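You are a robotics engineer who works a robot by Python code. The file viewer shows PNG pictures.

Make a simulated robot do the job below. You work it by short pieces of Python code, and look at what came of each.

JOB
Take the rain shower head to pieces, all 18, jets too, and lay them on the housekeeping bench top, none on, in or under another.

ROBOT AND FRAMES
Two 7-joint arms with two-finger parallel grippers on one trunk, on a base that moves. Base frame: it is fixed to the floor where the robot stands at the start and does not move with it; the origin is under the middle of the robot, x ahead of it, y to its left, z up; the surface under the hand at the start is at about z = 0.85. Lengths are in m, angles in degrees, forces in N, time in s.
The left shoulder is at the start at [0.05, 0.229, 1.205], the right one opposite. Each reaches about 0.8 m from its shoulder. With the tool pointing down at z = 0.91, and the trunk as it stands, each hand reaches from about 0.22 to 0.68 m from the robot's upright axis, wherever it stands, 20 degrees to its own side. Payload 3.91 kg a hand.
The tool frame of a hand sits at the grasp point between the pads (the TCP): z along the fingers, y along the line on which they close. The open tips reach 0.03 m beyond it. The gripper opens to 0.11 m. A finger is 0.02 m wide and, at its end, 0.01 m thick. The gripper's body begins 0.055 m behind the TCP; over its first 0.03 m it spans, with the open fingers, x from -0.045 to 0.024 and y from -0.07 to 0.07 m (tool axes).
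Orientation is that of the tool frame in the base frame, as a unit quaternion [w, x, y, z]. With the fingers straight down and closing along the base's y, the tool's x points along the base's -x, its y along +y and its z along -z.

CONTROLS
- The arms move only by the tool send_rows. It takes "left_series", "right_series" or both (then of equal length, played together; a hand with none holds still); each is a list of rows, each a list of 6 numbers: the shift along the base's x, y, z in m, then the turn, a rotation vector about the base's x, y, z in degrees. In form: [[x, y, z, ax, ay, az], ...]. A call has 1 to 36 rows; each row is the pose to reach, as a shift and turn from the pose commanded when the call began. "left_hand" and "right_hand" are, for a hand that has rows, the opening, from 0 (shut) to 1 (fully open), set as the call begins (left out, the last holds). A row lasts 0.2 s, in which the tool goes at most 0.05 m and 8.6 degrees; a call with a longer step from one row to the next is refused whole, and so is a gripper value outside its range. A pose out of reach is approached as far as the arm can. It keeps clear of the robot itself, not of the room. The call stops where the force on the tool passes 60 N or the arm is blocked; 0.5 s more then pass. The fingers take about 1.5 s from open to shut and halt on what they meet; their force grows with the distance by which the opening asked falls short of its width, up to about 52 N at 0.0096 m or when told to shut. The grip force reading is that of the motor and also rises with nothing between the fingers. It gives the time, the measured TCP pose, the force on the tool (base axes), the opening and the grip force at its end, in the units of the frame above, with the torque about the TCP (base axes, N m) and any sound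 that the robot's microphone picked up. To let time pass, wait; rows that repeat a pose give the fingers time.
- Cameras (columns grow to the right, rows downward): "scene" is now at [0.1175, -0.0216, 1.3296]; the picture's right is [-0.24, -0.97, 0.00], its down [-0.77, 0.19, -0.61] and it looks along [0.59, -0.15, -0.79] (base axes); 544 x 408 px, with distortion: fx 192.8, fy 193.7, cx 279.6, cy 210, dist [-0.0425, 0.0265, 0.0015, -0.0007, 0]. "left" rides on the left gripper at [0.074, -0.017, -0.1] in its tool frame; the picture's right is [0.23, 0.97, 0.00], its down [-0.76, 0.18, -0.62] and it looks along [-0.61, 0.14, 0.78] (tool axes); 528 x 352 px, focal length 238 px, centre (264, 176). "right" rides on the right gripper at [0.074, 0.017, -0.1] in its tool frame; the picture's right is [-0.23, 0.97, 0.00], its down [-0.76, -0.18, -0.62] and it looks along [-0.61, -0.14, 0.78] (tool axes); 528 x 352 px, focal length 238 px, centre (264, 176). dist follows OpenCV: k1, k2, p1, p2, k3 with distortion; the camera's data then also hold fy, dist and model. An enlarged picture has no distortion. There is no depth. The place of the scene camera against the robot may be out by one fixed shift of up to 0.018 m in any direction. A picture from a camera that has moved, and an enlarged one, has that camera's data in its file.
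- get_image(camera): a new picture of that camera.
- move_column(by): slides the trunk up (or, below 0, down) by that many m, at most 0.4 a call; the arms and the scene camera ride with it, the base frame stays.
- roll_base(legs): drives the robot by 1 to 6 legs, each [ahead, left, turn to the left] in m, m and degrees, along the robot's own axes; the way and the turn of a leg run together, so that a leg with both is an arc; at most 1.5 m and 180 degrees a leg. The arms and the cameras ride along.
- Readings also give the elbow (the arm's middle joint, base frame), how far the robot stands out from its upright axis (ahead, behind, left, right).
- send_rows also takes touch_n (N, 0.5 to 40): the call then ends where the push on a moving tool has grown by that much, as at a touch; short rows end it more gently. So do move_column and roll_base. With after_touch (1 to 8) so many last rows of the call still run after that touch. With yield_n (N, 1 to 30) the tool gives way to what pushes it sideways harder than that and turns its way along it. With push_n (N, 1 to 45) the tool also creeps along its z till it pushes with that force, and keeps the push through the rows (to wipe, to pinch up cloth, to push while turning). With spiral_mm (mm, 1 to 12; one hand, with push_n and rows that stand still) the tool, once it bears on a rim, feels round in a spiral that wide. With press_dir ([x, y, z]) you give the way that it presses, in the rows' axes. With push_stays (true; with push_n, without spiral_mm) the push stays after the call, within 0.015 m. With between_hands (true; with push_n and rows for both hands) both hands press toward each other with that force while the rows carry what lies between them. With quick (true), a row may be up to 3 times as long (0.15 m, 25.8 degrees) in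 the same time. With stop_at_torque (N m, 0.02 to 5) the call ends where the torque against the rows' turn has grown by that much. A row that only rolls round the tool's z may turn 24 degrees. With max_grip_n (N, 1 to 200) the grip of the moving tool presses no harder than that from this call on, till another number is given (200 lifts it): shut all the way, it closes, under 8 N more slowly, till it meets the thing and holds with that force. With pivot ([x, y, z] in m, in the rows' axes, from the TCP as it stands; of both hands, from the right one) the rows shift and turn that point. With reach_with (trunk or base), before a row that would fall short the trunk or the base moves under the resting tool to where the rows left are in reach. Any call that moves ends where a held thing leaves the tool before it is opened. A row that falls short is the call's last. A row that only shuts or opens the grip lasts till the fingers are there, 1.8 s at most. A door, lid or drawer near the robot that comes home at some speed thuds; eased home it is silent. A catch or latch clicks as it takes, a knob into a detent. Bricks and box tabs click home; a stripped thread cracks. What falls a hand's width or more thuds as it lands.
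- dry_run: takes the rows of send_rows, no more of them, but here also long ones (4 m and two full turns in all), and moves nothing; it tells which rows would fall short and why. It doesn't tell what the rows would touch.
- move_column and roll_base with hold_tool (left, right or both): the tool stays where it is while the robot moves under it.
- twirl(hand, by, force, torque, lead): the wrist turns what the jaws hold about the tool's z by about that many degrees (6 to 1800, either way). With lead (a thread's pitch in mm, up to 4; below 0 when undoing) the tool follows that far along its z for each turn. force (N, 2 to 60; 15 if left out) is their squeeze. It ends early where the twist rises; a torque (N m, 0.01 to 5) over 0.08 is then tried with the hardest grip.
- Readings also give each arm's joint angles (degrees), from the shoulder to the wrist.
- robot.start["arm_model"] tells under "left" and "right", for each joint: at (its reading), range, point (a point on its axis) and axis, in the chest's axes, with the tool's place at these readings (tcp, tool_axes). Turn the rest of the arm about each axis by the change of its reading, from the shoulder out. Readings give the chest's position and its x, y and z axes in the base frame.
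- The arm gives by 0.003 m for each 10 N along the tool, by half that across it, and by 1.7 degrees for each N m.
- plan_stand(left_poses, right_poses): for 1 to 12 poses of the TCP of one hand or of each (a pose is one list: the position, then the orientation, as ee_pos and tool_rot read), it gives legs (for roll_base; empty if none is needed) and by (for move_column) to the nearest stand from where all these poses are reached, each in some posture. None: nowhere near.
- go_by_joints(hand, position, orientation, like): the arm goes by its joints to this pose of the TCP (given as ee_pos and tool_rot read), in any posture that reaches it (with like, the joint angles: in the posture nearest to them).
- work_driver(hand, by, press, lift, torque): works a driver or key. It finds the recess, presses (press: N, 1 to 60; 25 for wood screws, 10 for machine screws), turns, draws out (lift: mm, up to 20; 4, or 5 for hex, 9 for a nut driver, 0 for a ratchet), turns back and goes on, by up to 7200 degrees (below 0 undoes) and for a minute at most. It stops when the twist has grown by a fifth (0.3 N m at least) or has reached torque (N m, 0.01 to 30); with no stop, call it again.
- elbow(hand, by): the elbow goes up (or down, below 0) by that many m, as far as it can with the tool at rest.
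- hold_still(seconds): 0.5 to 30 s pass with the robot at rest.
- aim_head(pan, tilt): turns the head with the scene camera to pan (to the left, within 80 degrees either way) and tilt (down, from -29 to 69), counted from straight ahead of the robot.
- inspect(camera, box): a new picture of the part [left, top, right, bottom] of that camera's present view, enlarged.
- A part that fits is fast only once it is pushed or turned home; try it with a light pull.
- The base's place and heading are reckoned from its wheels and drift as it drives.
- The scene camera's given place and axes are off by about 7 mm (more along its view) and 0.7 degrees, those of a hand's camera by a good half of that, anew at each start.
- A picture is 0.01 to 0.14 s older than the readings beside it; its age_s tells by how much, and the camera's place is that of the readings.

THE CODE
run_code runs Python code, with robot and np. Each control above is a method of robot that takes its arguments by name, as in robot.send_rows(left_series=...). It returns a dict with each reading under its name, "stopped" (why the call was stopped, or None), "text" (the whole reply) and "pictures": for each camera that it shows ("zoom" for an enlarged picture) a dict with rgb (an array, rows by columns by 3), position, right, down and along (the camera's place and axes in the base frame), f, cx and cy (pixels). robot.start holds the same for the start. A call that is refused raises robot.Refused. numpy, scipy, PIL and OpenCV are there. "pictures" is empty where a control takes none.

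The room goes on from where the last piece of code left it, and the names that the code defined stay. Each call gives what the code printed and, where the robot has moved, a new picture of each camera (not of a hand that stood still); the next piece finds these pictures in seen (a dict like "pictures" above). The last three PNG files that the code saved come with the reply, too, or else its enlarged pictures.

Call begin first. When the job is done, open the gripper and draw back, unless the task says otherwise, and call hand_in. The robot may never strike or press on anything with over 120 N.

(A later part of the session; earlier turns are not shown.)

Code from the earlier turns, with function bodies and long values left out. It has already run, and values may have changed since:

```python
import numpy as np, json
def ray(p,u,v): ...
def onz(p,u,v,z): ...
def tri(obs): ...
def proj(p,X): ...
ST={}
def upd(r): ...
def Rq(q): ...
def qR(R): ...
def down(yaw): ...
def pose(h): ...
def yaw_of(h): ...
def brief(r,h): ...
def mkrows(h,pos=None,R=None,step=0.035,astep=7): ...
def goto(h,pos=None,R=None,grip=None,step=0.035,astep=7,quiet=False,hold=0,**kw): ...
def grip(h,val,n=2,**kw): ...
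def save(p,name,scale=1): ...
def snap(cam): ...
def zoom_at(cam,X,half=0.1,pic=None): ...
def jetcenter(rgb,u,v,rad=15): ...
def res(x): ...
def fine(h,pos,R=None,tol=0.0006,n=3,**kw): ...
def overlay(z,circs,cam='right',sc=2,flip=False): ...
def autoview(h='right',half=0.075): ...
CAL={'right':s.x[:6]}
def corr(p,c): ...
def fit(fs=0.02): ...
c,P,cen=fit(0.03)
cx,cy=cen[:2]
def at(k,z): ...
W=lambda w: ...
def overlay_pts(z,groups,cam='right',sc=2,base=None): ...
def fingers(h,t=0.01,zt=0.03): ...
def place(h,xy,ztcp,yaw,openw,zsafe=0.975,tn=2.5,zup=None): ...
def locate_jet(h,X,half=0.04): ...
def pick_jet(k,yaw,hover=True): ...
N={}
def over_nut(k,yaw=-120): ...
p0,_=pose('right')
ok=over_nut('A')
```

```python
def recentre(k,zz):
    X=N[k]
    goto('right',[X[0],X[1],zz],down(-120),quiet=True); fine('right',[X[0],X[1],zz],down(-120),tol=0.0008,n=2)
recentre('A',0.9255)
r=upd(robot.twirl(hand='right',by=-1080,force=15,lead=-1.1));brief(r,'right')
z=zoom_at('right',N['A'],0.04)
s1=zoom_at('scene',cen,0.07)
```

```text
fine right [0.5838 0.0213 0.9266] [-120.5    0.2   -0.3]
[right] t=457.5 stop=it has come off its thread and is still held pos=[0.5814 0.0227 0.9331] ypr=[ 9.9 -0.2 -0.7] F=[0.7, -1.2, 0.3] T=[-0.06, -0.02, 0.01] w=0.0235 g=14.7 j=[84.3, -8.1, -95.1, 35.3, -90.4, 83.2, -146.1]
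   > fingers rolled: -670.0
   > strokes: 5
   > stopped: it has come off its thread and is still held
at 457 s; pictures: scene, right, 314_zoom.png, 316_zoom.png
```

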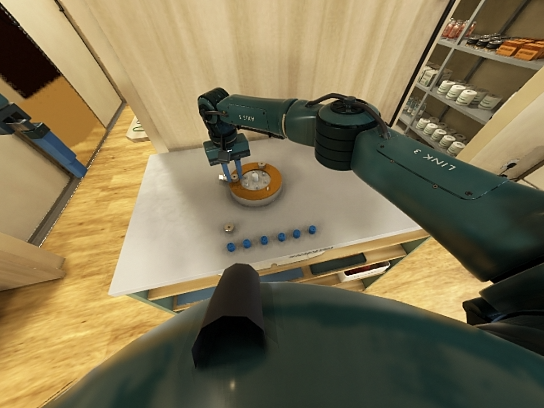

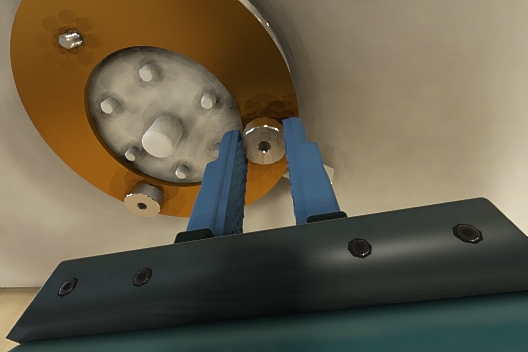

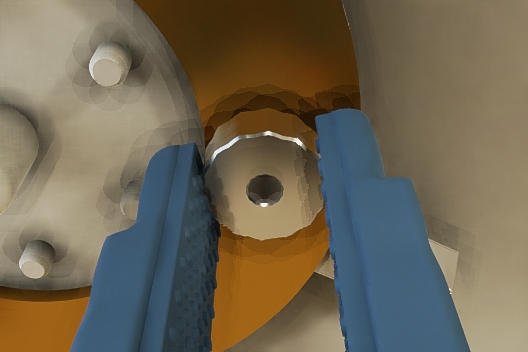

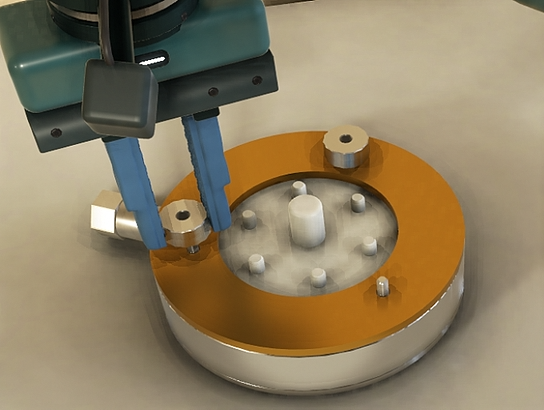

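```python
p0,_=pose('right')
r=goto('right',p0+[0,0,0.02],None,step=0.002,touch_n=5)
ok=not r['stopped'] and place('right',[0.435,0.01],0.8885,-90,0.038)
print(ok)
if ok:
    ok=over_nut('B');print(ok)
    z=zoom_at('right',N['B'],0.03)
```

```text
[right] t=460.0 stop=None pos=[0.582  0.0227 0.9533] ypr=[ 9.9 -0.2 -0.7] F=[0.6, -0.1, -0.5] T=[0.01, -0.03, 0.02] w=0.0231 g=49.9 j=[86.2, -7.3, -94.4, 37.0, -89.8, 85.0, -145.3]
   > right joints allow a turn about the tool's z of: [310.0, -20.0]
[right] t=468.4 stop=stopped in row 12 (right hand): the force on the tool changed by as much as was asked; the commanded pose now lies on the row's line, as far along as the tool got pos=[0.4357 0.0123 0.8854] ypr=[-89.7  -0.2   0.2] F=[-0.2, 0.1, 0.3] T=[-0.03, -0.01, 0.03] w=0.0231 g=49.9 j=[81.0, 11.4, -100.0, 87.4, -98.6, 77.8, -12.6]
   > right joints allow a turn about the tool's z of: [210.0, -160.0]
   > stopped in row 12 (right hand): the force on the tool changed by as much as was asked; the commanded pose now lies on the row's line, as far along as the tool got
   touch z 0.8854 expected 0.8885
True
fine right [ 0.637  -0.0706  0.9423] [-120.    -0.3   -0.2]
fine right [ 0.6343 -0.0711  0.9252] [-119.8    0.    -0. ]
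True
at 479 s; pictures: scene, right, 334_zoom.png
```

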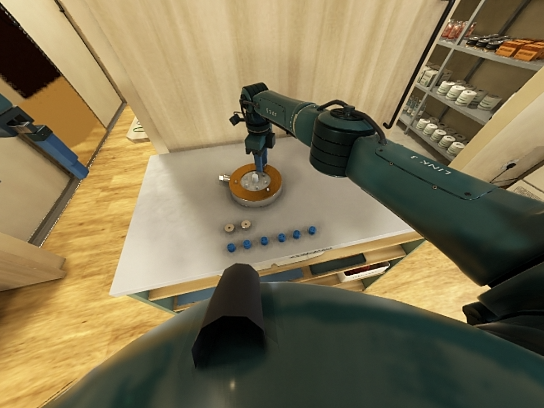

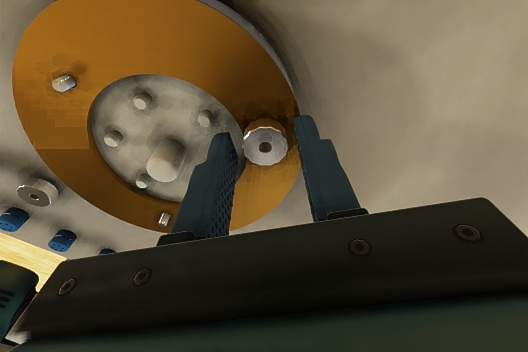

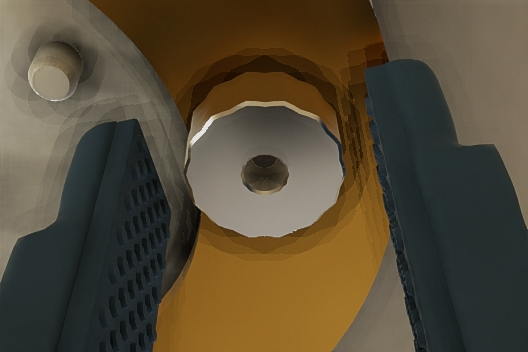

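```python
fine('right',[N['B'][0]-0.0007,N['B'][1],0.9235],down(-120),tol=0.0008,n=2)
r=upd(robot.twirl(hand='right',by=-720,force=15,lead=-1.1));brief(r,'right')
z=zoom_at('right',N['B'],0.04)
if not r['stopped']:
    recentre('B',0.9255)
    r=upd(robot.twirl(hand='right',by=-1080,force=15,lead=-1.1));brief(r,'right')
z=zoom_at('right',N['B'],0.04)
s1=zoom_at('scene',cen,0.07)
```

```text
fine right [ 0.6332 -0.0718  0.9222] [-119.8    0.    -0. ]
[right] t=548.2 stop=None pos=[ 0.6342 -0.0716  0.9242] ypr=[ 9.4 -0.7 -0.1] F=[-0.1, -0.1, -0.3] T=[-0.01, 0.05, 0.03] w=0.0388 g=0.2 j=[81.6, -6.6, -88.2, 17.0, -95.3, 82.3, -165.7]
   > fingers rolled: -399.0
   > strokes: 8
fine right [ 0.6355 -0.0711  0.9255] [-117.7    0.1   -0.1]
[right] t=621.0 stop=None pos=[ 0.6343 -0.0723  0.9264] ypr=[ 4.  -0.6  0.1] F=[-0.7, -0.3, -0.5] T=[0.01, -0.01, 0.03] w=0.0387 g=0.0 j=[82.3, -6.7, -92.0, 16.8, -91.2, 81.8, -160.4]
   > fingers rolled: -625.0
   > strokes: 7
at 621 s; pictures: scene, right, 340_zoom.png, 346_zoom.png, 348_zoom.png
```

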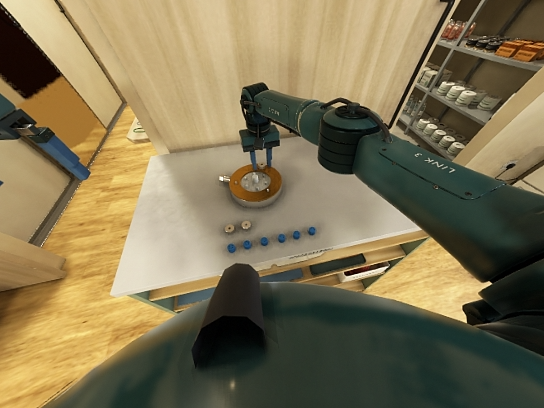

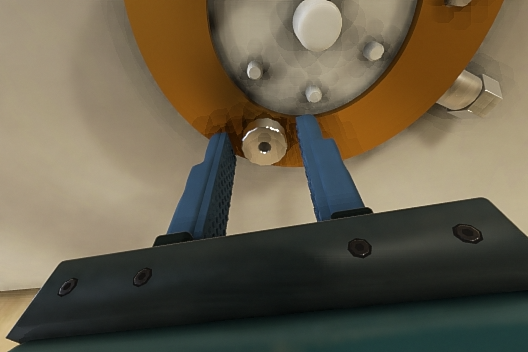

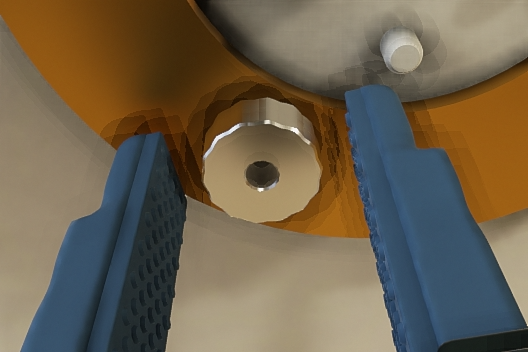

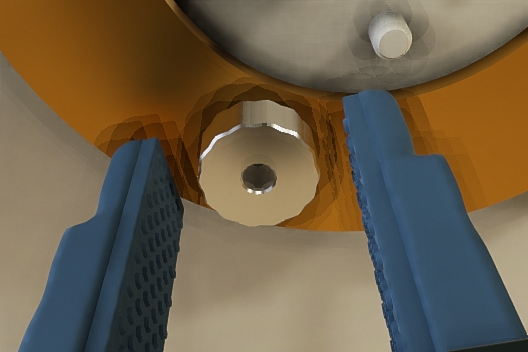

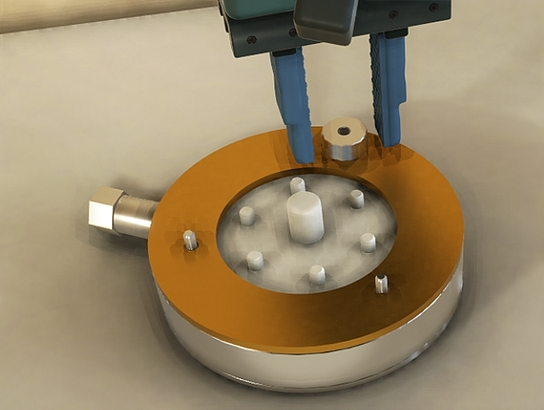

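```python
r=goto('right',[0.6338,-0.072,0.9265],down(-120),hold=1)
r=upd(robot.twirl(hand='right',by=-1080,force=15,lead=-1.1));brief(r,'right')
z=zoom_at('right',N['B'],0.04)
s1=zoom_at('scene',cen,0.07)
```

```text
[right] t=625.2 stop=None pos=[ 0.6332 -0.0718  0.9263] ypr=[-120.3   -0.2    0.1] F=[0.1, 0.8, 0.2] T=[0.01, 0.0, 0.0] w=0.0387 g=0.0 j=[82.3, -6.4, -91.9, 17.4, -91.3, 82.2, -35.7]
   > right joints allow a turn about the tool's z of: [210.0, -130.0]
[right] t=697.9 stop=it has come off its thread and is still held pos=[ 0.6359 -0.0729  0.9337] ypr=[-9.3 -0.   0.2] F=[0.7, -1.2, -0.2] T=[0.03, 0.02, 0.0] w=0.025 g=14.0 j=[82.9, -7.1, -92.7, 15.6, -90.0, 82.7, -147.8]
   > fingers rolled: -626.0
   > strokes: 8
   > stopped: it has come off its thread and is still held
at 698 s; pictures: scene, right, 353_zoom.png, 355_zoom.png
```

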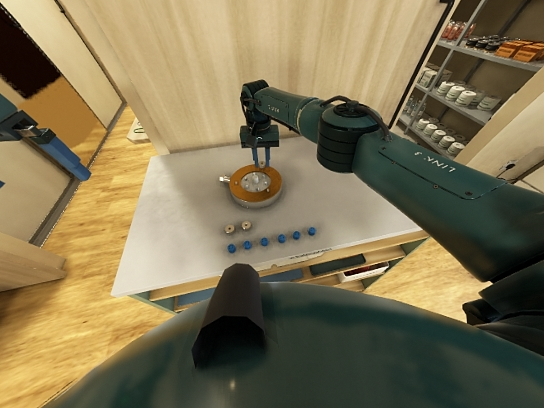

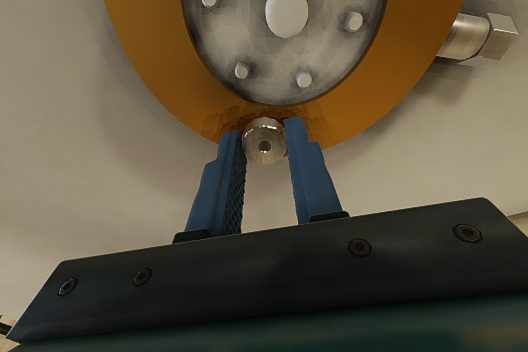

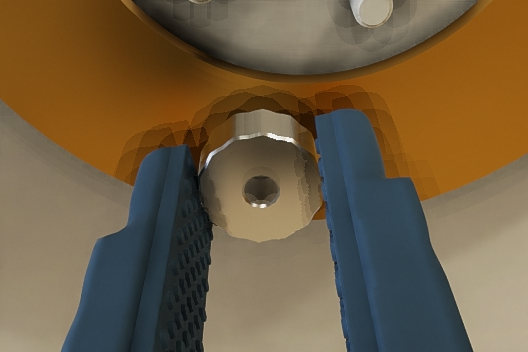

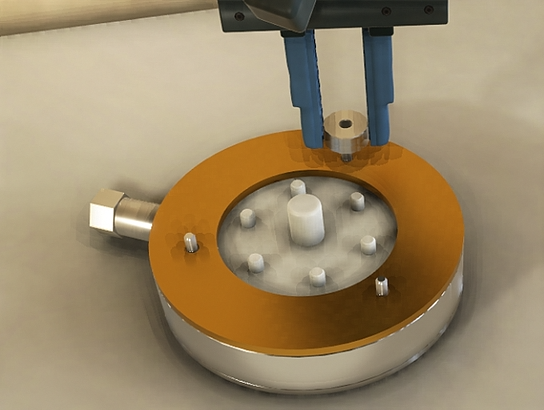

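```python
p0,_=pose('right')
r=goto('right',p0+[0,0,0.02],None,step=0.002,touch_n=5)
ok=not r['stopped'] and place('right',[0.435,-0.04],0.8875,-90,0.038)
print(ok)
if ok:
    r=goto('right',[0.56,-0.02,1.0],down(-60),grip=W(0.11),quiet=True,hold=2)
    upd(robot.hold_still(seconds=0.6))
    za=zoom_at('right',cen,0.095)
    circs=[([cx,cy,0.8885],0.084),([cx,cy,0.8885],0.049),([cx,cy,0.908],0.009)]
    save(overlay(za,circs),'a.png')
```

```text
[right] t=700.4 stop=None pos=[ 0.6352 -0.0721  0.954 ] ypr=[-9.3 -0.   0.2] F=[0.1, 0.0, -1.1] T=[0.01, 0.0, -0.02] w=0.0244 g=49.9 j=[84.8, -5.9, -92.4, 18.3, -89.7, 84.4, -146.4]
   > right joints allow a turn about the tool's z of: [320.0, -20.0]
[right] t=707.9 stop=stopped in row 10 (right hand): the force on the tool changed by as much as was asked; the commanded pose now lies on the row's line, as far along as the tool got pos=[ 0.4352 -0.0398  0.8861] ypr=[-90.2   0.3  -0.3] F=[-0.3, 0.5, -0.4] T=[-0.01, 0.02, -0.01] w=0.0244 g=49.1 j=[79.0, 20.1, -98.7, 93.2, -101.1, 78.6, -14.9]
   > right joints allow a turn about the tool's z of: [190.0, -150.0]
   > stopped in row 10 (right hand): the force on the tool changed by as much as was asked; the commanded pose now lies on the row's line, as far along as the tool got
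   touch z 0.8861 expected 0.8875
True
at 713 s; pictures: scene, right, a.png
```

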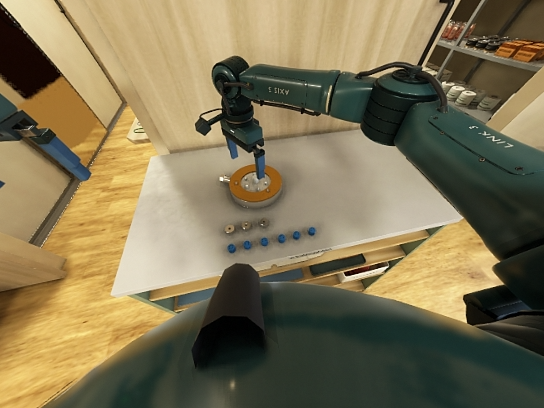

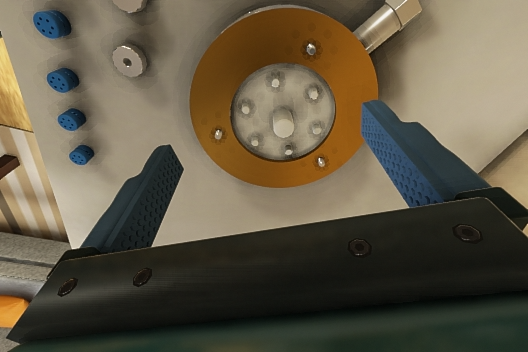

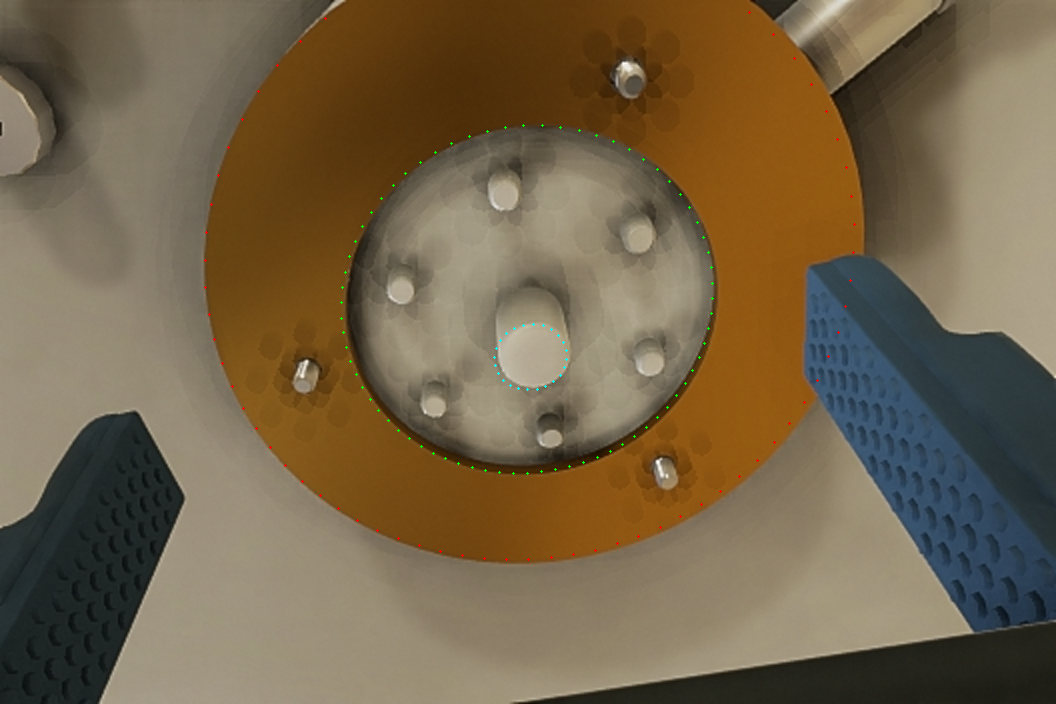

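```python
th=np.radians(149.2); ur=np.array([np.cos(th),np.sin(th),0])
G=np.array([cx,cy,0])+ur*0.066
yaw=149.2+90-360
r=goto('right',[G[0],G[1],0.975],down(yaw),grip=W(0.046),quiet=True,hold=2)
r=goto('right',[G[0],G[1],0.934],down(yaw),step=0.01,quiet=True,hold=1)
fine('right',[G[0],G[1],0.932],down(yaw),tol=0.0008,n=2)
upd(robot.hold_still(seconds=0.5))
z=zoom_at('right',[G[0],G[1],0.89],0.035)
save(overlay_pts(z,fingers('right',0.012,0.932-0.8885)),'a.png')
```

```text
fine right [ 0.5277 -0.0048  0.9325] [-120.4   -0.    -0.3]
at 718 s; pictures: scene, right, a.png
```

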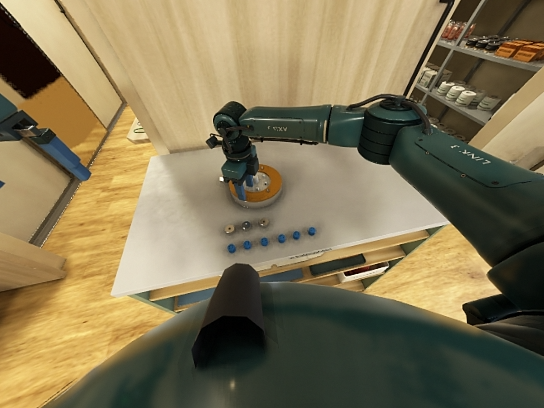

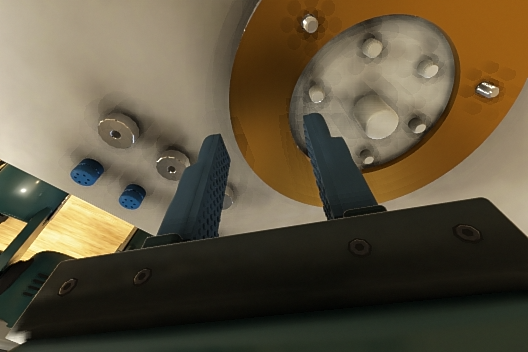

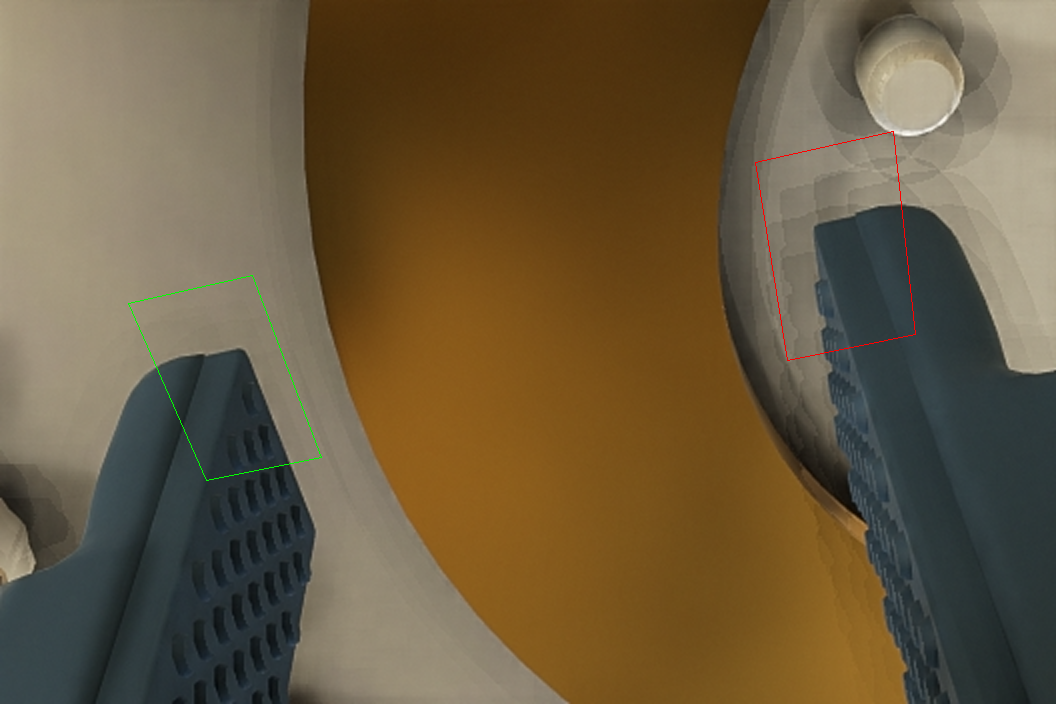

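```python
r=goto('right',[G[0],G[1],0.910],down(yaw),step=0.0015,touch_n=2.5)
p0,_=pose('right')
if r['stopped'] and p0[2]<0.917:
    r=upd(robot.send_rows(right_series=[[0]*6]*3,right_hand=0.0,max_grip_n=35));brief(r,'right')
    r=upd(robot.hold_still(seconds=0.8));brief(r,'right')
    z=zoom_at('right',[G[0],G[1],0.89],0.035)
    s1=zoom_at('scene',cen,0.07)
```

```text
[right] t=721.9 stop=stopped in row 16 (right hand): the force on the tool changed by as much as was asked; the commanded pose now lies on the row's line, as far along as the tool got pos=[ 0.5269 -0.0043  0.9133] ypr=[-120.5    0.1   -0.2] F=[0.2, 0.1, 0.6] T=[0.03, -0.04, 0.03] w=0.0462 g=0.0 j=[81.2, 7.1, -94.6, 65.2, -95.6, 81.5, -0.6]
   > right joints allow a turn about the tool's z of: [170.0, -170.0]
   > stopped in row 16 (right hand): the force on the tool changed by as much as was asked; the commanded pose now lies on the row's line, as far along as the tool got
[right] t=723.3 stop=None pos=[ 0.5249 -0.0042  0.9144] ypr=[-120.8    0.5    0.1] F=[-1.6, 2.6, 0.2] T=[-0.02, 0.02, 0.0] w=0.0357 g=29.5 j=[81.1, 7.2, -94.3, 65.1, -95.2, 81.5, -0.7]
   > right joints allow a turn about the tool's z of: [170.0, -170.0]
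[right] t=724.1 stop=None pos=[ 0.5249 -0.0043  0.9144] ypr=[-120.7    0.4    0.3] F=[-1.3, 1.8, -0.4] T=[-0.01, -0.02, -0.03] w=0.0357 g=29.9 j=[81.1, 7.2, -94.3, 65.1, -95.2, 81.5, -0.7]
at 724 s; pictures: scene, right, 382_zoom.png, 384_zoom.png
```

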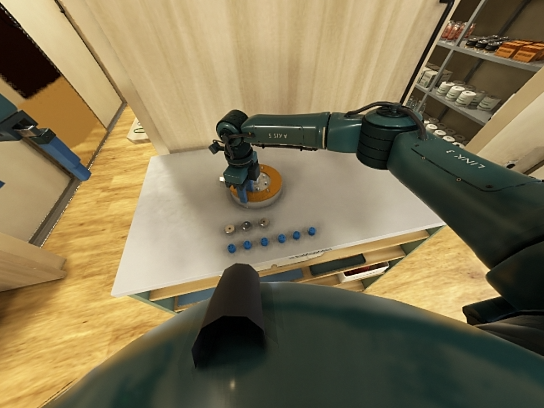

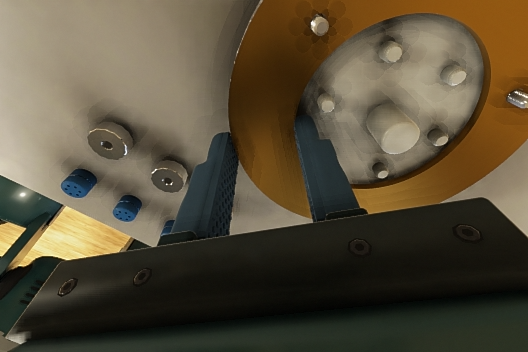

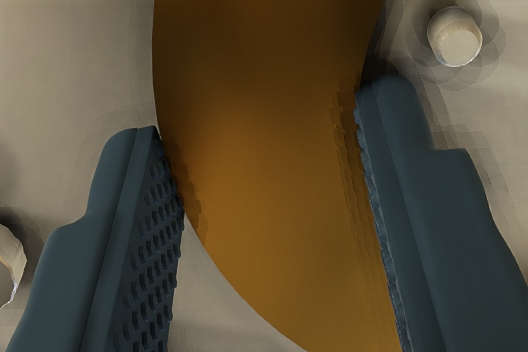

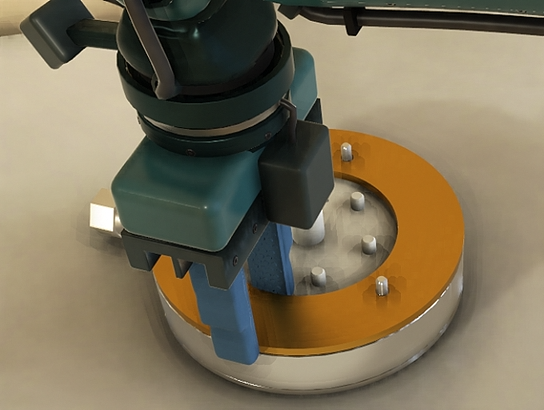

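```python
p0,_=pose('right')
r=goto('right',p0+[0,0,0.007],None,step=0.001,touch_n=8)
r=upd(robot.hold_still(seconds=0.8));brief(r,'right')
z=zoom_at('right',[cx,cy,0.89],0.08)
s1=zoom_at('scene',cen,0.07)
```

```text
[right] t=726.1 stop=None pos=[ 0.5263 -0.0054  0.9192] ypr=[-120.8    1.     0.6] F=[-2.1, 1.6, -5.7] T=[0.22, 0.24, -0.02] w=0.0355 g=30.4 j=[81.4, 7.5, -93.8, 65.1, -94.6, 82.0, -1.2]
   > right joints allow a turn about the tool's z of: [170.0, -170.0]
[right] t=726.9 stop=None pos=[ 0.5262 -0.0054  0.9193] ypr=[-120.8    1.     0.6] F=[-1.0, 2.6, -5.7] T=[0.21, 0.22, 0.04] w=0.0353 g=30.1 j=[81.4, 7.5, -93.8, 65.1, -94.6, 82.0, -1.2]
at 727 s; pictures: scene, right, 389_zoom.png, 391_zoom.png
```

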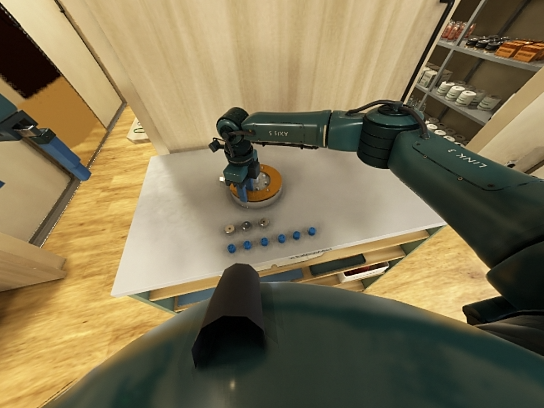

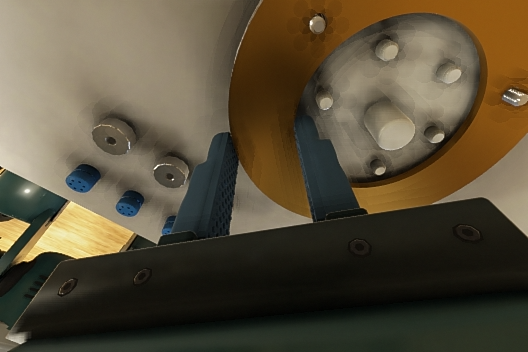

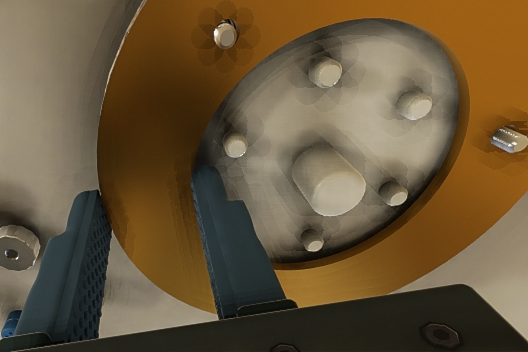

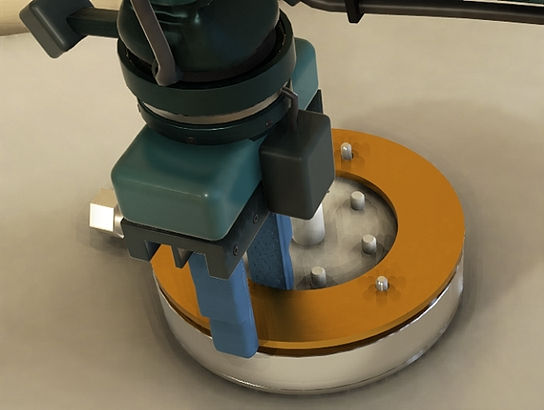

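```python
r=upd(robot.send_rows(right_series=[[0]*6]*3,right_hand=0.0,max_grip_n=200));brief(r,'right')
d=-ur; ax=np.array([d[1],-d[0],0])
r=upd(robot.send_rows(right_series=[list(np.r_[0,0,0.0004*i,ax*0.4*i]) for i in range(1,5)]+[list(np.r_[0,0,0.0016,ax*1.6])]*3,touch_n=8));brief(r,'right')
z=zoom_at('right',[cx,cy,0.89],0.08)
s1=zoom_at('scene',cen,0.07)
```

```text
[right] t=727.6 stop=None pos=[ 0.5263 -0.0054  0.9196] ypr=[-120.7    1.2    0.4] F=[-2.1, 1.8, -5.8] T=[0.22, 0.24, 0.02] w=0.0354 g=51.3 j=[81.4, 7.3, -93.8, 64.9, -94.5, 82.1, -1.3]
   > right joints allow a turn about the tool's z of: [170.0, -170.0]
[right] t=729.2 stop=None pos=[ 0.5258 -0.0045  0.9208] ypr=[-120.6   -0.2   -0.1] F=[-2.4, 2.3, -7.4] T=[0.39, 0.32, -0.01] w=0.0354 g=50.9 j=[81.8, 7.7, -94.3, 66.5, -95.6, 81.8, 0.2]
   > right joints allow a turn about the tool's z of: [170.0, -170.0]
at 729 s; pictures: scene, 396_zoom.png, 398_zoom.png
```

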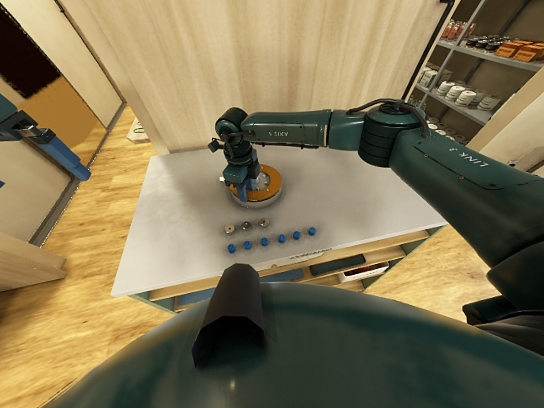

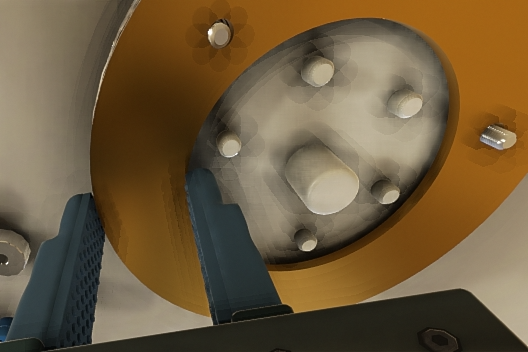

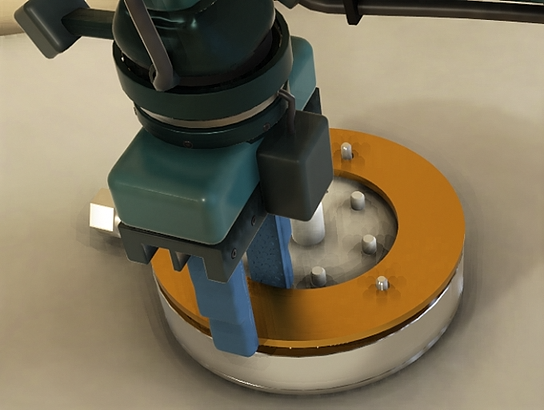

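```python
def step(h,d,rv=(0,0,0),n=3,hold=3,**kw):
    rows=[list(map(float,np.r_[np.array(d)*(i+1)/n,np.array(rv)*(i+1)/n])) for i in range(n)]
    r=upd(robot.send_rows(**{h+'_series':rows+[rows[-1]]*hold},**kw))
    print(r['stopped'],pose(h)[0],np.round(yaw_of(h),1),'F',r[h+'_wrist_force'],'T',r[h+'_torque'],'w',r[h+'_width'],[l for l in r['text'].split('\n') if 'heard' in l])
    return r
r=step('right',ur*0.0008)
r=step('right',[0,0,0.002],touch_n=5)
r=step('right',[0,0,0.002],touch_n=5)
z=zoom_at('right',[cx,cy,0.89],0.08)
s1=zoom_at('scene',cen,0.07)
```

```text
None [ 0.5256 -0.0045  0.9205] [-120.7   -0.2   -0.3] F [-0.6, 0.5, -6.8] T [0.26, 0.36, 0.02] w 0.0354 []
None [ 0.5264 -0.0057  0.9221] [-120.7   -0.2   -0.3] F [-0.9, 0.6, -6.3] T [0.24, 0.42, -0.03] w 0.0354 []
None [ 0.5267 -0.0046  0.9252] [-120.5   -0.2   -0. ] F [-1.5, 2.1, -6.8] T [0.28, 0.39, -0.04] w 0.0354 []
at 733 s; pictures: scene, right, 404_zoom.png, 406_zoom.png
```

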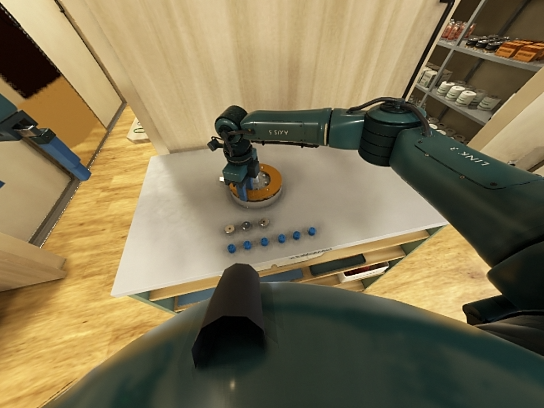

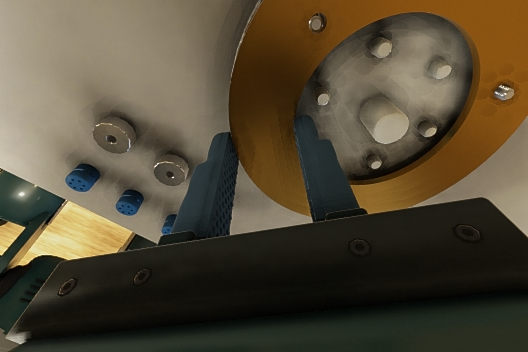

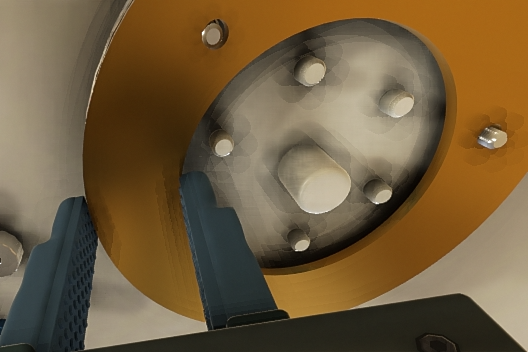

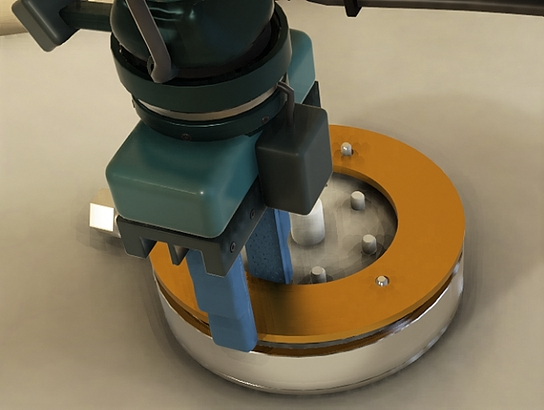

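```python
def orange_edge(p):
    a=p['rgb'].astype(int); return (a[...,0]>a[...,2]*3+20)
r=step('right',ur*0.0005+[0,0,0.004],n=4,hold=0,touch_n=5)
r=step('right',[0,0,0.008],n=5,hold=2,touch_n=5)
pa=snap('right')
if not r['stopped']:
    r=step('right',[0,0,0.022],n=6,hold=3)
pb=snap('right')
s1=zoom_at('scene',cen,0.08)
save(np.hstack([pa['rgb'],pb['rgb']]),'a.png',1.5)
```

```text
None [ 0.526  -0.0044  0.9283] [-120.6   -0.3   -0.2] F [-0.3, -1.1, -4.6] T [0.23, 0.31, -0.02] w 0.0354 []
None [ 0.5243 -0.0056  0.9346] [-120.6   -0.3   -0.2] F [0.1, 0.1, -6.0] T [0.22, 0.36, -0.01] w 0.0354 []
None [ 0.525  -0.0053  0.9592] [-120.8   -0.9   -0.6] F [0.2, -0.4, -6.3] T [0.23, 0.32, 0.01] w 0.0354 []
at 738 s; pictures: scene, right, a.png
```

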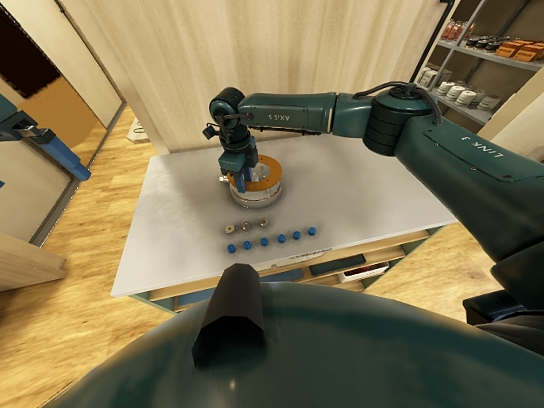

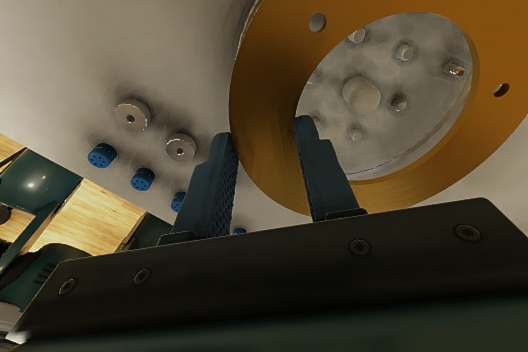

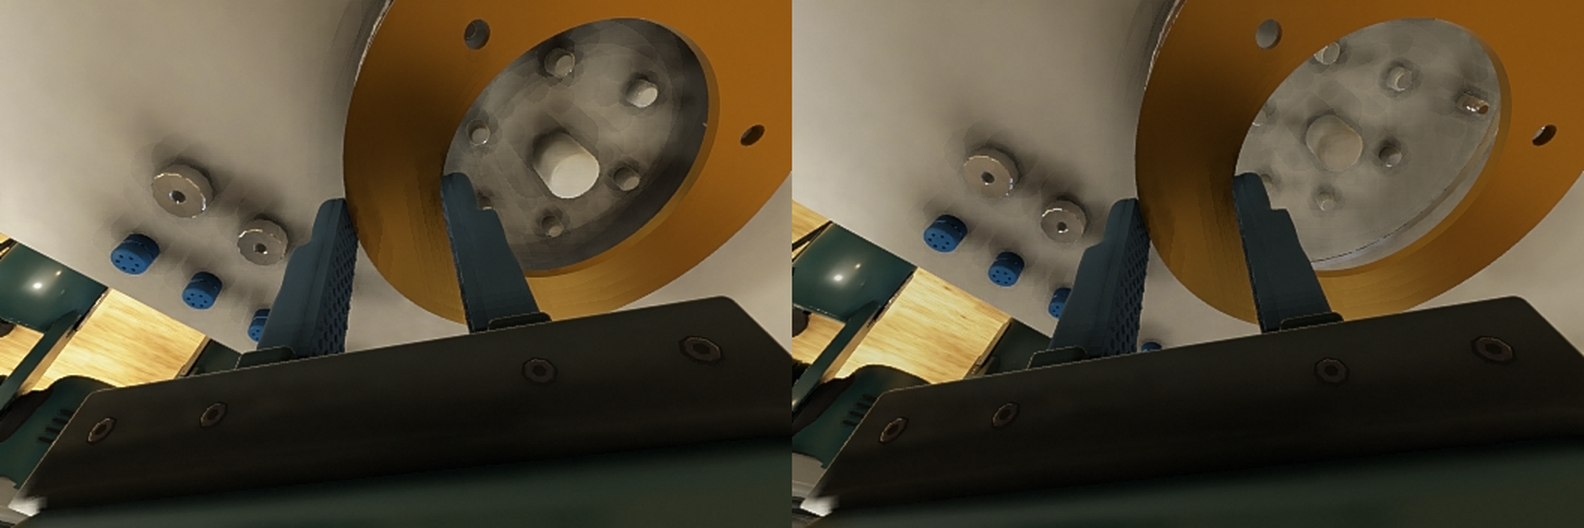

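```python
p0,Rr=pose('right')
tgt=np.array([0.578,-0.475,0.0])
d=robot.dry_run(right_series=[list(np.r_[tgt[:2]-p0[:2],0,0,0,0]),list(np.r_[tgt[:2]-p0[:2],0.878-p0[2],0,0,0])]);print(d['text'])
n=30
sm=lambda t:3*t*t-2*t**3
rows=[list(np.r_[(tgt[:2]-p0[:2])*sm((i+1)/n),0.006*min(1,(i+1)/3),0,0,0]) for i in range(n)]
r=upd(robot.send_rows(right_series=rows+[rows[-1]]*2));brief(r,'right')
```

```text
every row is in reach
[right] t=745.1 stop=None pos=[ 0.5788 -0.4744  0.9642] ypr=[-121.1   -1.1   -0.8] F=[0.4, -0.4, -5.9] T=[0.21, 0.32, -0.01] w=0.0354 g=51.2 j=[84.7, 46.8, -89.0, 44.7, -91.3, 84.3, -60.9]
   > right joints allow a turn about the tool's z of: [230.0, -110.0]
at 745 s; pictures: scene, right
```

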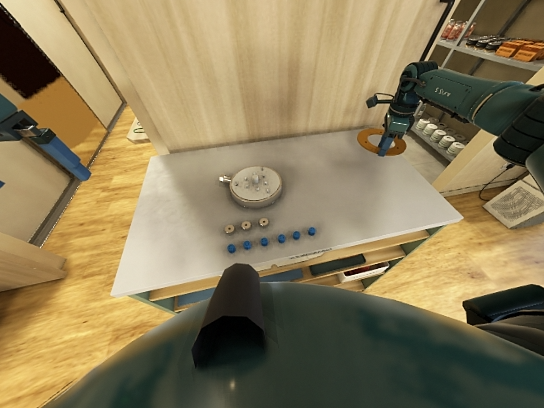

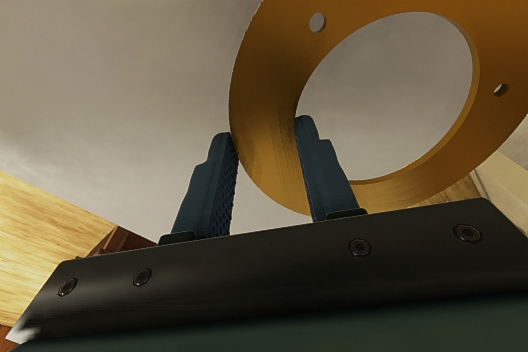

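```python
p0,Rr=pose('right')
tgt=np.array([0.605,-0.48,0.897])
print(robot.dry_run(right_series=[list(np.r_[tgt-p0,0,0,0]),list(np.r_[tgt-p0+[0,0,-0.02],0,0,0])])['text'])
r=goto('right',tgt,None,step=0.008,hold=2)
r=goto('right',[tgt[0],tgt[1],0.876],None,step=0.001,touch_n=7)
r=upd(robot.hold_still(seconds=0.6));brief(r,'right')
```

```text
right hand would fall short: row 1, 2 (row 1: the arm is stretched; short by 0.006 m and 0.0 degrees; the last pose is in reach with the trunk moved by -0.05 m; with reach_with the robot looks for a place from which the rows are in reach)
[right] t=747.5 stop=None pos=[ 0.6    -0.479   0.9027] ypr=[-121.1   -1.1   -0.8] F=[-0.1, -0.6, -6.0] T=[0.21, 0.34, -0.01] w=0.0354 g=51.2 j=[78.5, 33.3, -87.8, 18.9, -89.7, 78.3, -73.5]
   > right hand out of reach, approached as far as the arm can: row 10 (row 10: the arm is stretched; short by 0.005 m and 0.0 degrees)
   > right joints allow a turn about the tool's z of: [250.0, -90.0]
[right] t=748.8 stop=stopped in row 5 (right hand): the held thing left the tool; the commanded pose is now the measured one pos=[ 0.6002 -0.4802  0.9038] ypr=[-121.    -2.1   -0.8] F=[-0.7, -0.3, -0.7] T=[-0.03, -0.02, -0.02] w=0.0 g=39.6 j=[72.2, 26.3, -25.1, 10.6, -147.9, 80.9, -80.6]
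   > right joints allow a turn about the tool's z of: [250.0, -90.0]
   > stopped in row 5 (right hand): the held thing left the tool; the commanded pose is now the measured one
[right] t=749.4 stop=None pos=[ 0.6022 -0.4795  0.9036] ypr=[-121.2   -1.9   -0.9] F=[0.4, -0.6, 0.1] T=[-0.01, -0.02, -0.01] w=0.0 g=40.1 j=[72.2, 26.3, -25.3, 10.7, -147.8, 81.0, -80.6]
at 749 s; pictures: scene, right
```

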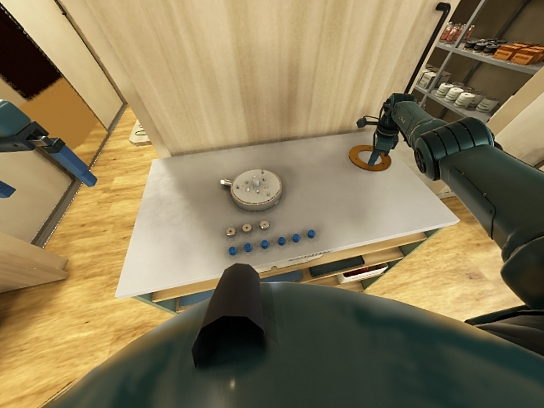

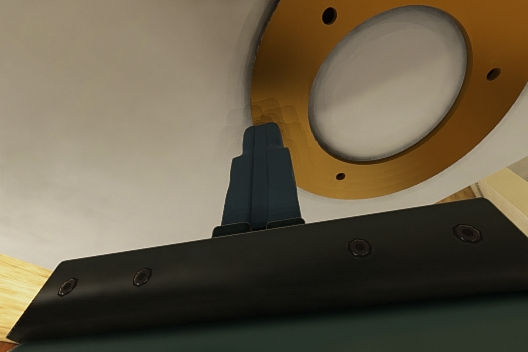

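```python
print(ST['chest position'],ST['right_elbow'],ST['trunk travel left (down, up)'])
p0,_=pose('right')
r=goto('right',p0+[-0.02,0.01,0.04],None,step=0.01,grip=W(0.11))
r=goto('right',[0.54,-0.43,0.99],down(-90),step=0.02,hold=2)
print(ST['chest position'],ST['right_elbow'],ST['trunk travel left (down, up)'])
s1=zoom_at('scene',[0.66,-0.51,0.85],0.13)
```

```text
[-0.0011, 0.0007, 1.2153] [0.3252, -0.3579, 1.1468] [-0.432, 0.071]
[right] t=750.9 stop=None pos=[ 0.5809 -0.47    0.9428] ypr=[-121.2   -1.9   -0.9] F=[-0.3, 0.4, 0.6] T=[0.04, -0.02, -0.02] w=0.1028 g=2.0 j=[60.4, 35.5, -26.4, 43.3, -139.9, 96.9, -69.2]
   > right joints allow a turn about the tool's z of: [250.0, -100.0]
[right] t=752.9 stop=None pos=[ 0.5408 -0.4313  0.9902] ypr=[-89.7   0.2  -0.1] F=[0.2, 0.1, -0.5] T=[0.02, 0.01, 0.03] w=0.1101 g=0.1 j=[57.0, 44.8, -33.6, 66.8, -124.9, 107.3, -85.3]
   > right joints allow a turn about the tool's z of: [260.0, -90.0]
[-0.0009, 0.0006, 1.2125] [0.2512, -0.4404, 1.103] [-0.432, 0.071]
at 753 s; pictures: scene, right, 427_zoom.png
```

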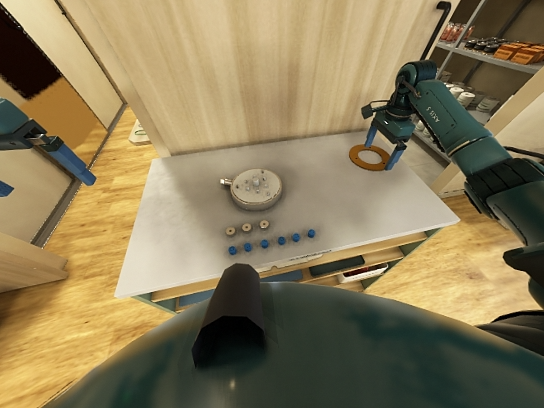

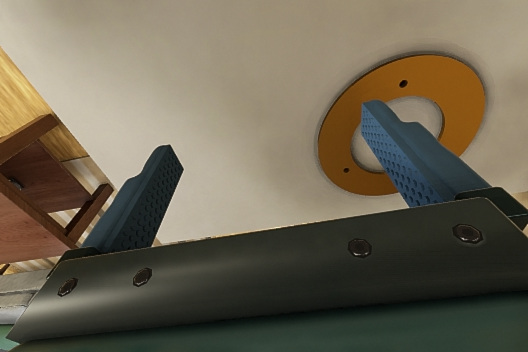

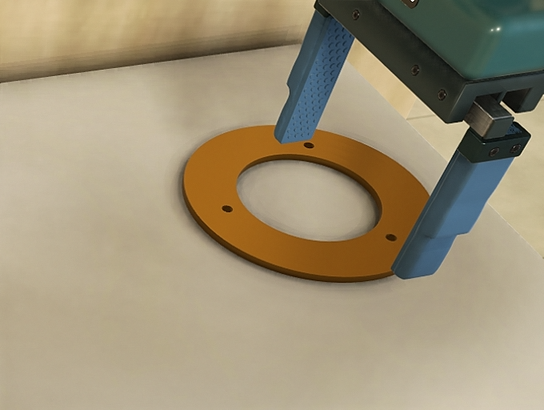

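```python
q=corr(seen['right'],CAL['right'])
print('ring holes',onz(q,403,84,0.855),onz(q,346,170,0.855)); print('edge',onz(q,170,243,0.85),onz(q,260,229,0.85),'front',onz(q,10,62,0.85),onz(q,110,180,0.85))
r=upd(robot.elbow(hand='right',by=0.13));brief(r,'right');print(ST['right_elbow'])
r=goto('right',[0.53,-0.10,1.06],down(-30),quiet=True)
r=upd(robot.move_column(by=-0.06));brief(r,'right');print(ST['chest position'],ST['right_elbow'],ST['left_ee_pos'])
r=goto('right',[0.55,-0.025,0.99],down(-30),hold=2)
upd(robot.hold_still(seconds=0.6))
za=zoom_at('right',cen,0.09)
s1=zoom_at('scene',cen,0.08)
```

```text
ring holes [ 0.6693 -0.4635  0.855 ] [ 0.615  -0.5561  0.855 ]
edge [ 0.3329 -0.6485  0.85  ] [ 0.4849 -0.6475  0.85  ] front [ 0.3203 -0.363   0.85  ] [ 0.3214 -0.5074  0.85  ]
[right] t=755.2 stop=None pos=[ 0.541  -0.4312  0.9903] ypr=[-89.7   0.2  -0. ] F=[-0.4, 0.7, 0.0] T=[-0.01, 0.03, -0.01] w=0.1101 g=0.2 j=[95.4, 54.0, -107.8, 66.5, -81.6, 79.2, -79.1]
[0.2491, -0.4684, 1.2346]
[right] t=759.0 stop=None pos=[ 0.527  -0.1025  1.0009] ypr=[-30.4   0.   -0. ] F=[-0.4, -0.4, -0.1] T=[-0.01, -0.01, 0.01] w=0.1101 g=0.0 j=[100.0, 23.5, -100.5, 79.5, -79.8, 85.5, -95.0]
[-0.0005, 0.001, 1.1641] [0.3363, -0.3321, 1.2133] [0.4503, 0.3301, 1.0604]
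[right] t=760.1 stop=None pos=[ 0.5499 -0.0224  0.9887] ypr=[-29.9   0.3  -0.2] F=[-0.1, 0.3, -0.2] T=[0.03, 0.02, 0.03] w=0.1101 g=0.0 j=[96.9, 8.0, -99.6, 62.9, -79.9, 85.7, -96.2]
   > right joints allow a turn about the tool's z of: [270.0, -70.0]
at 761 s; pictures: scene, right, left, 435_zoom.png, 437_zoom.png
```

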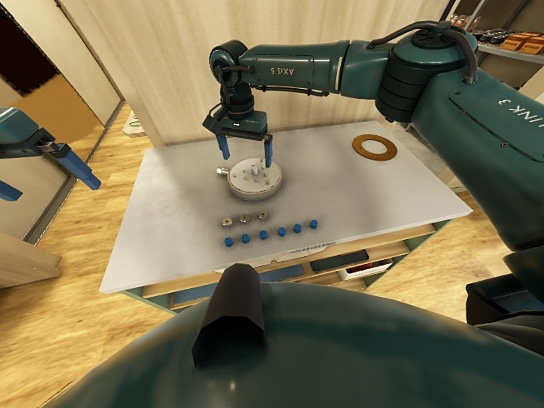

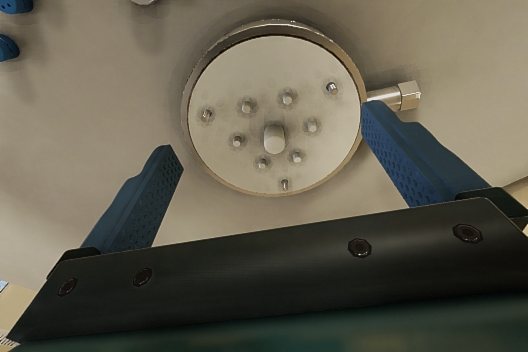

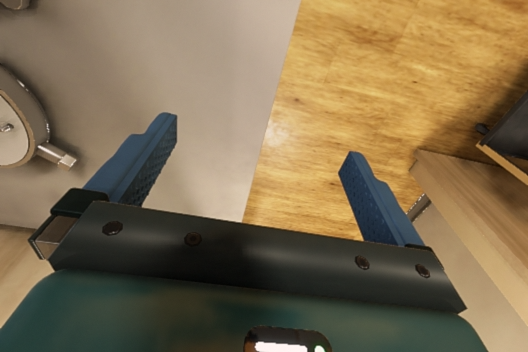

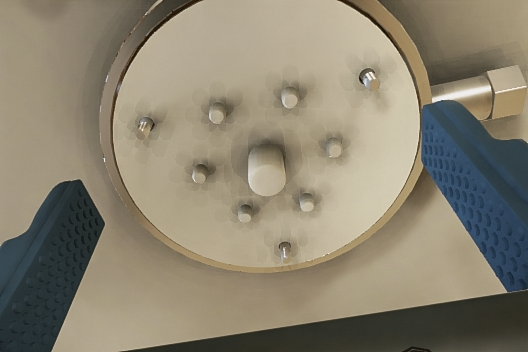

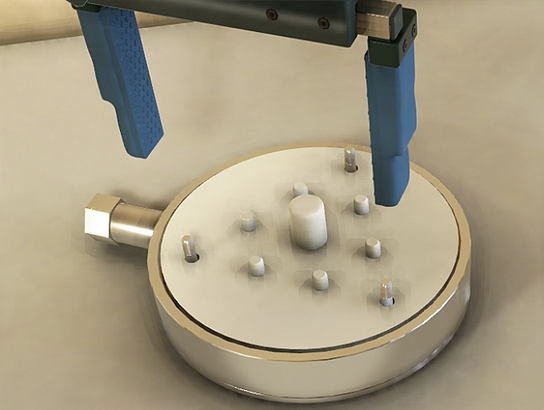

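```python
circs=[([cx,cy,0.883],0.084),([cx,cy,0.883],0.078),([cx,cy,0.908],0.009)]+[([N[k][0],N[k][1],0.883],0.004) for k in 'ABC']
save(overlay(za,circs),'a.png')
K=np.array([cx+0.0003,cy+0.0003])
yaw=-60
r=goto('right',[K[0],K[1],0.965],down(yaw),grip=W(0.030),quiet=True,hold=3)
r=goto('right',[K[0],K[1],0.946],down(yaw),step=0.01,quiet=True,hold=1)
fine('right',[K[0],K[1],0.944],down(yaw),tol=0.0008,n=2)
r=goto('right',[K[0],K[1],0.919],down(yaw),step=0.003,touch_n=3)
fine('right',[K[0],K[1],0.919],down(yaw),tol=0.0008,n=2)
z=zoom_at('right',[cx,cy,0.9],0.035);save(z,'b.png')
```

```text
fine right [ 0.5847 -0.04    0.9439] [-60.   -0.   -0.2]
[right] t=766.3 stop=None pos=[ 0.5832 -0.0406  0.9181] ypr=[-60.   -0.   -0.2] F=[-0.4, 0.8, -0.4] T=[0.0, -0.01, 0.01] w=0.0297 g=0.2 j=[89.7, 4.8, -102.8, 50.7, -82.1, 80.0, -74.8]
   > right joints allow a turn about the tool's z of: [250.0, -90.0]
fine right [ 0.5834 -0.0374  0.9188] [-59.9   0.1  -0.2]
at 767 s; pictures: scene, right, a.png, b.png
```

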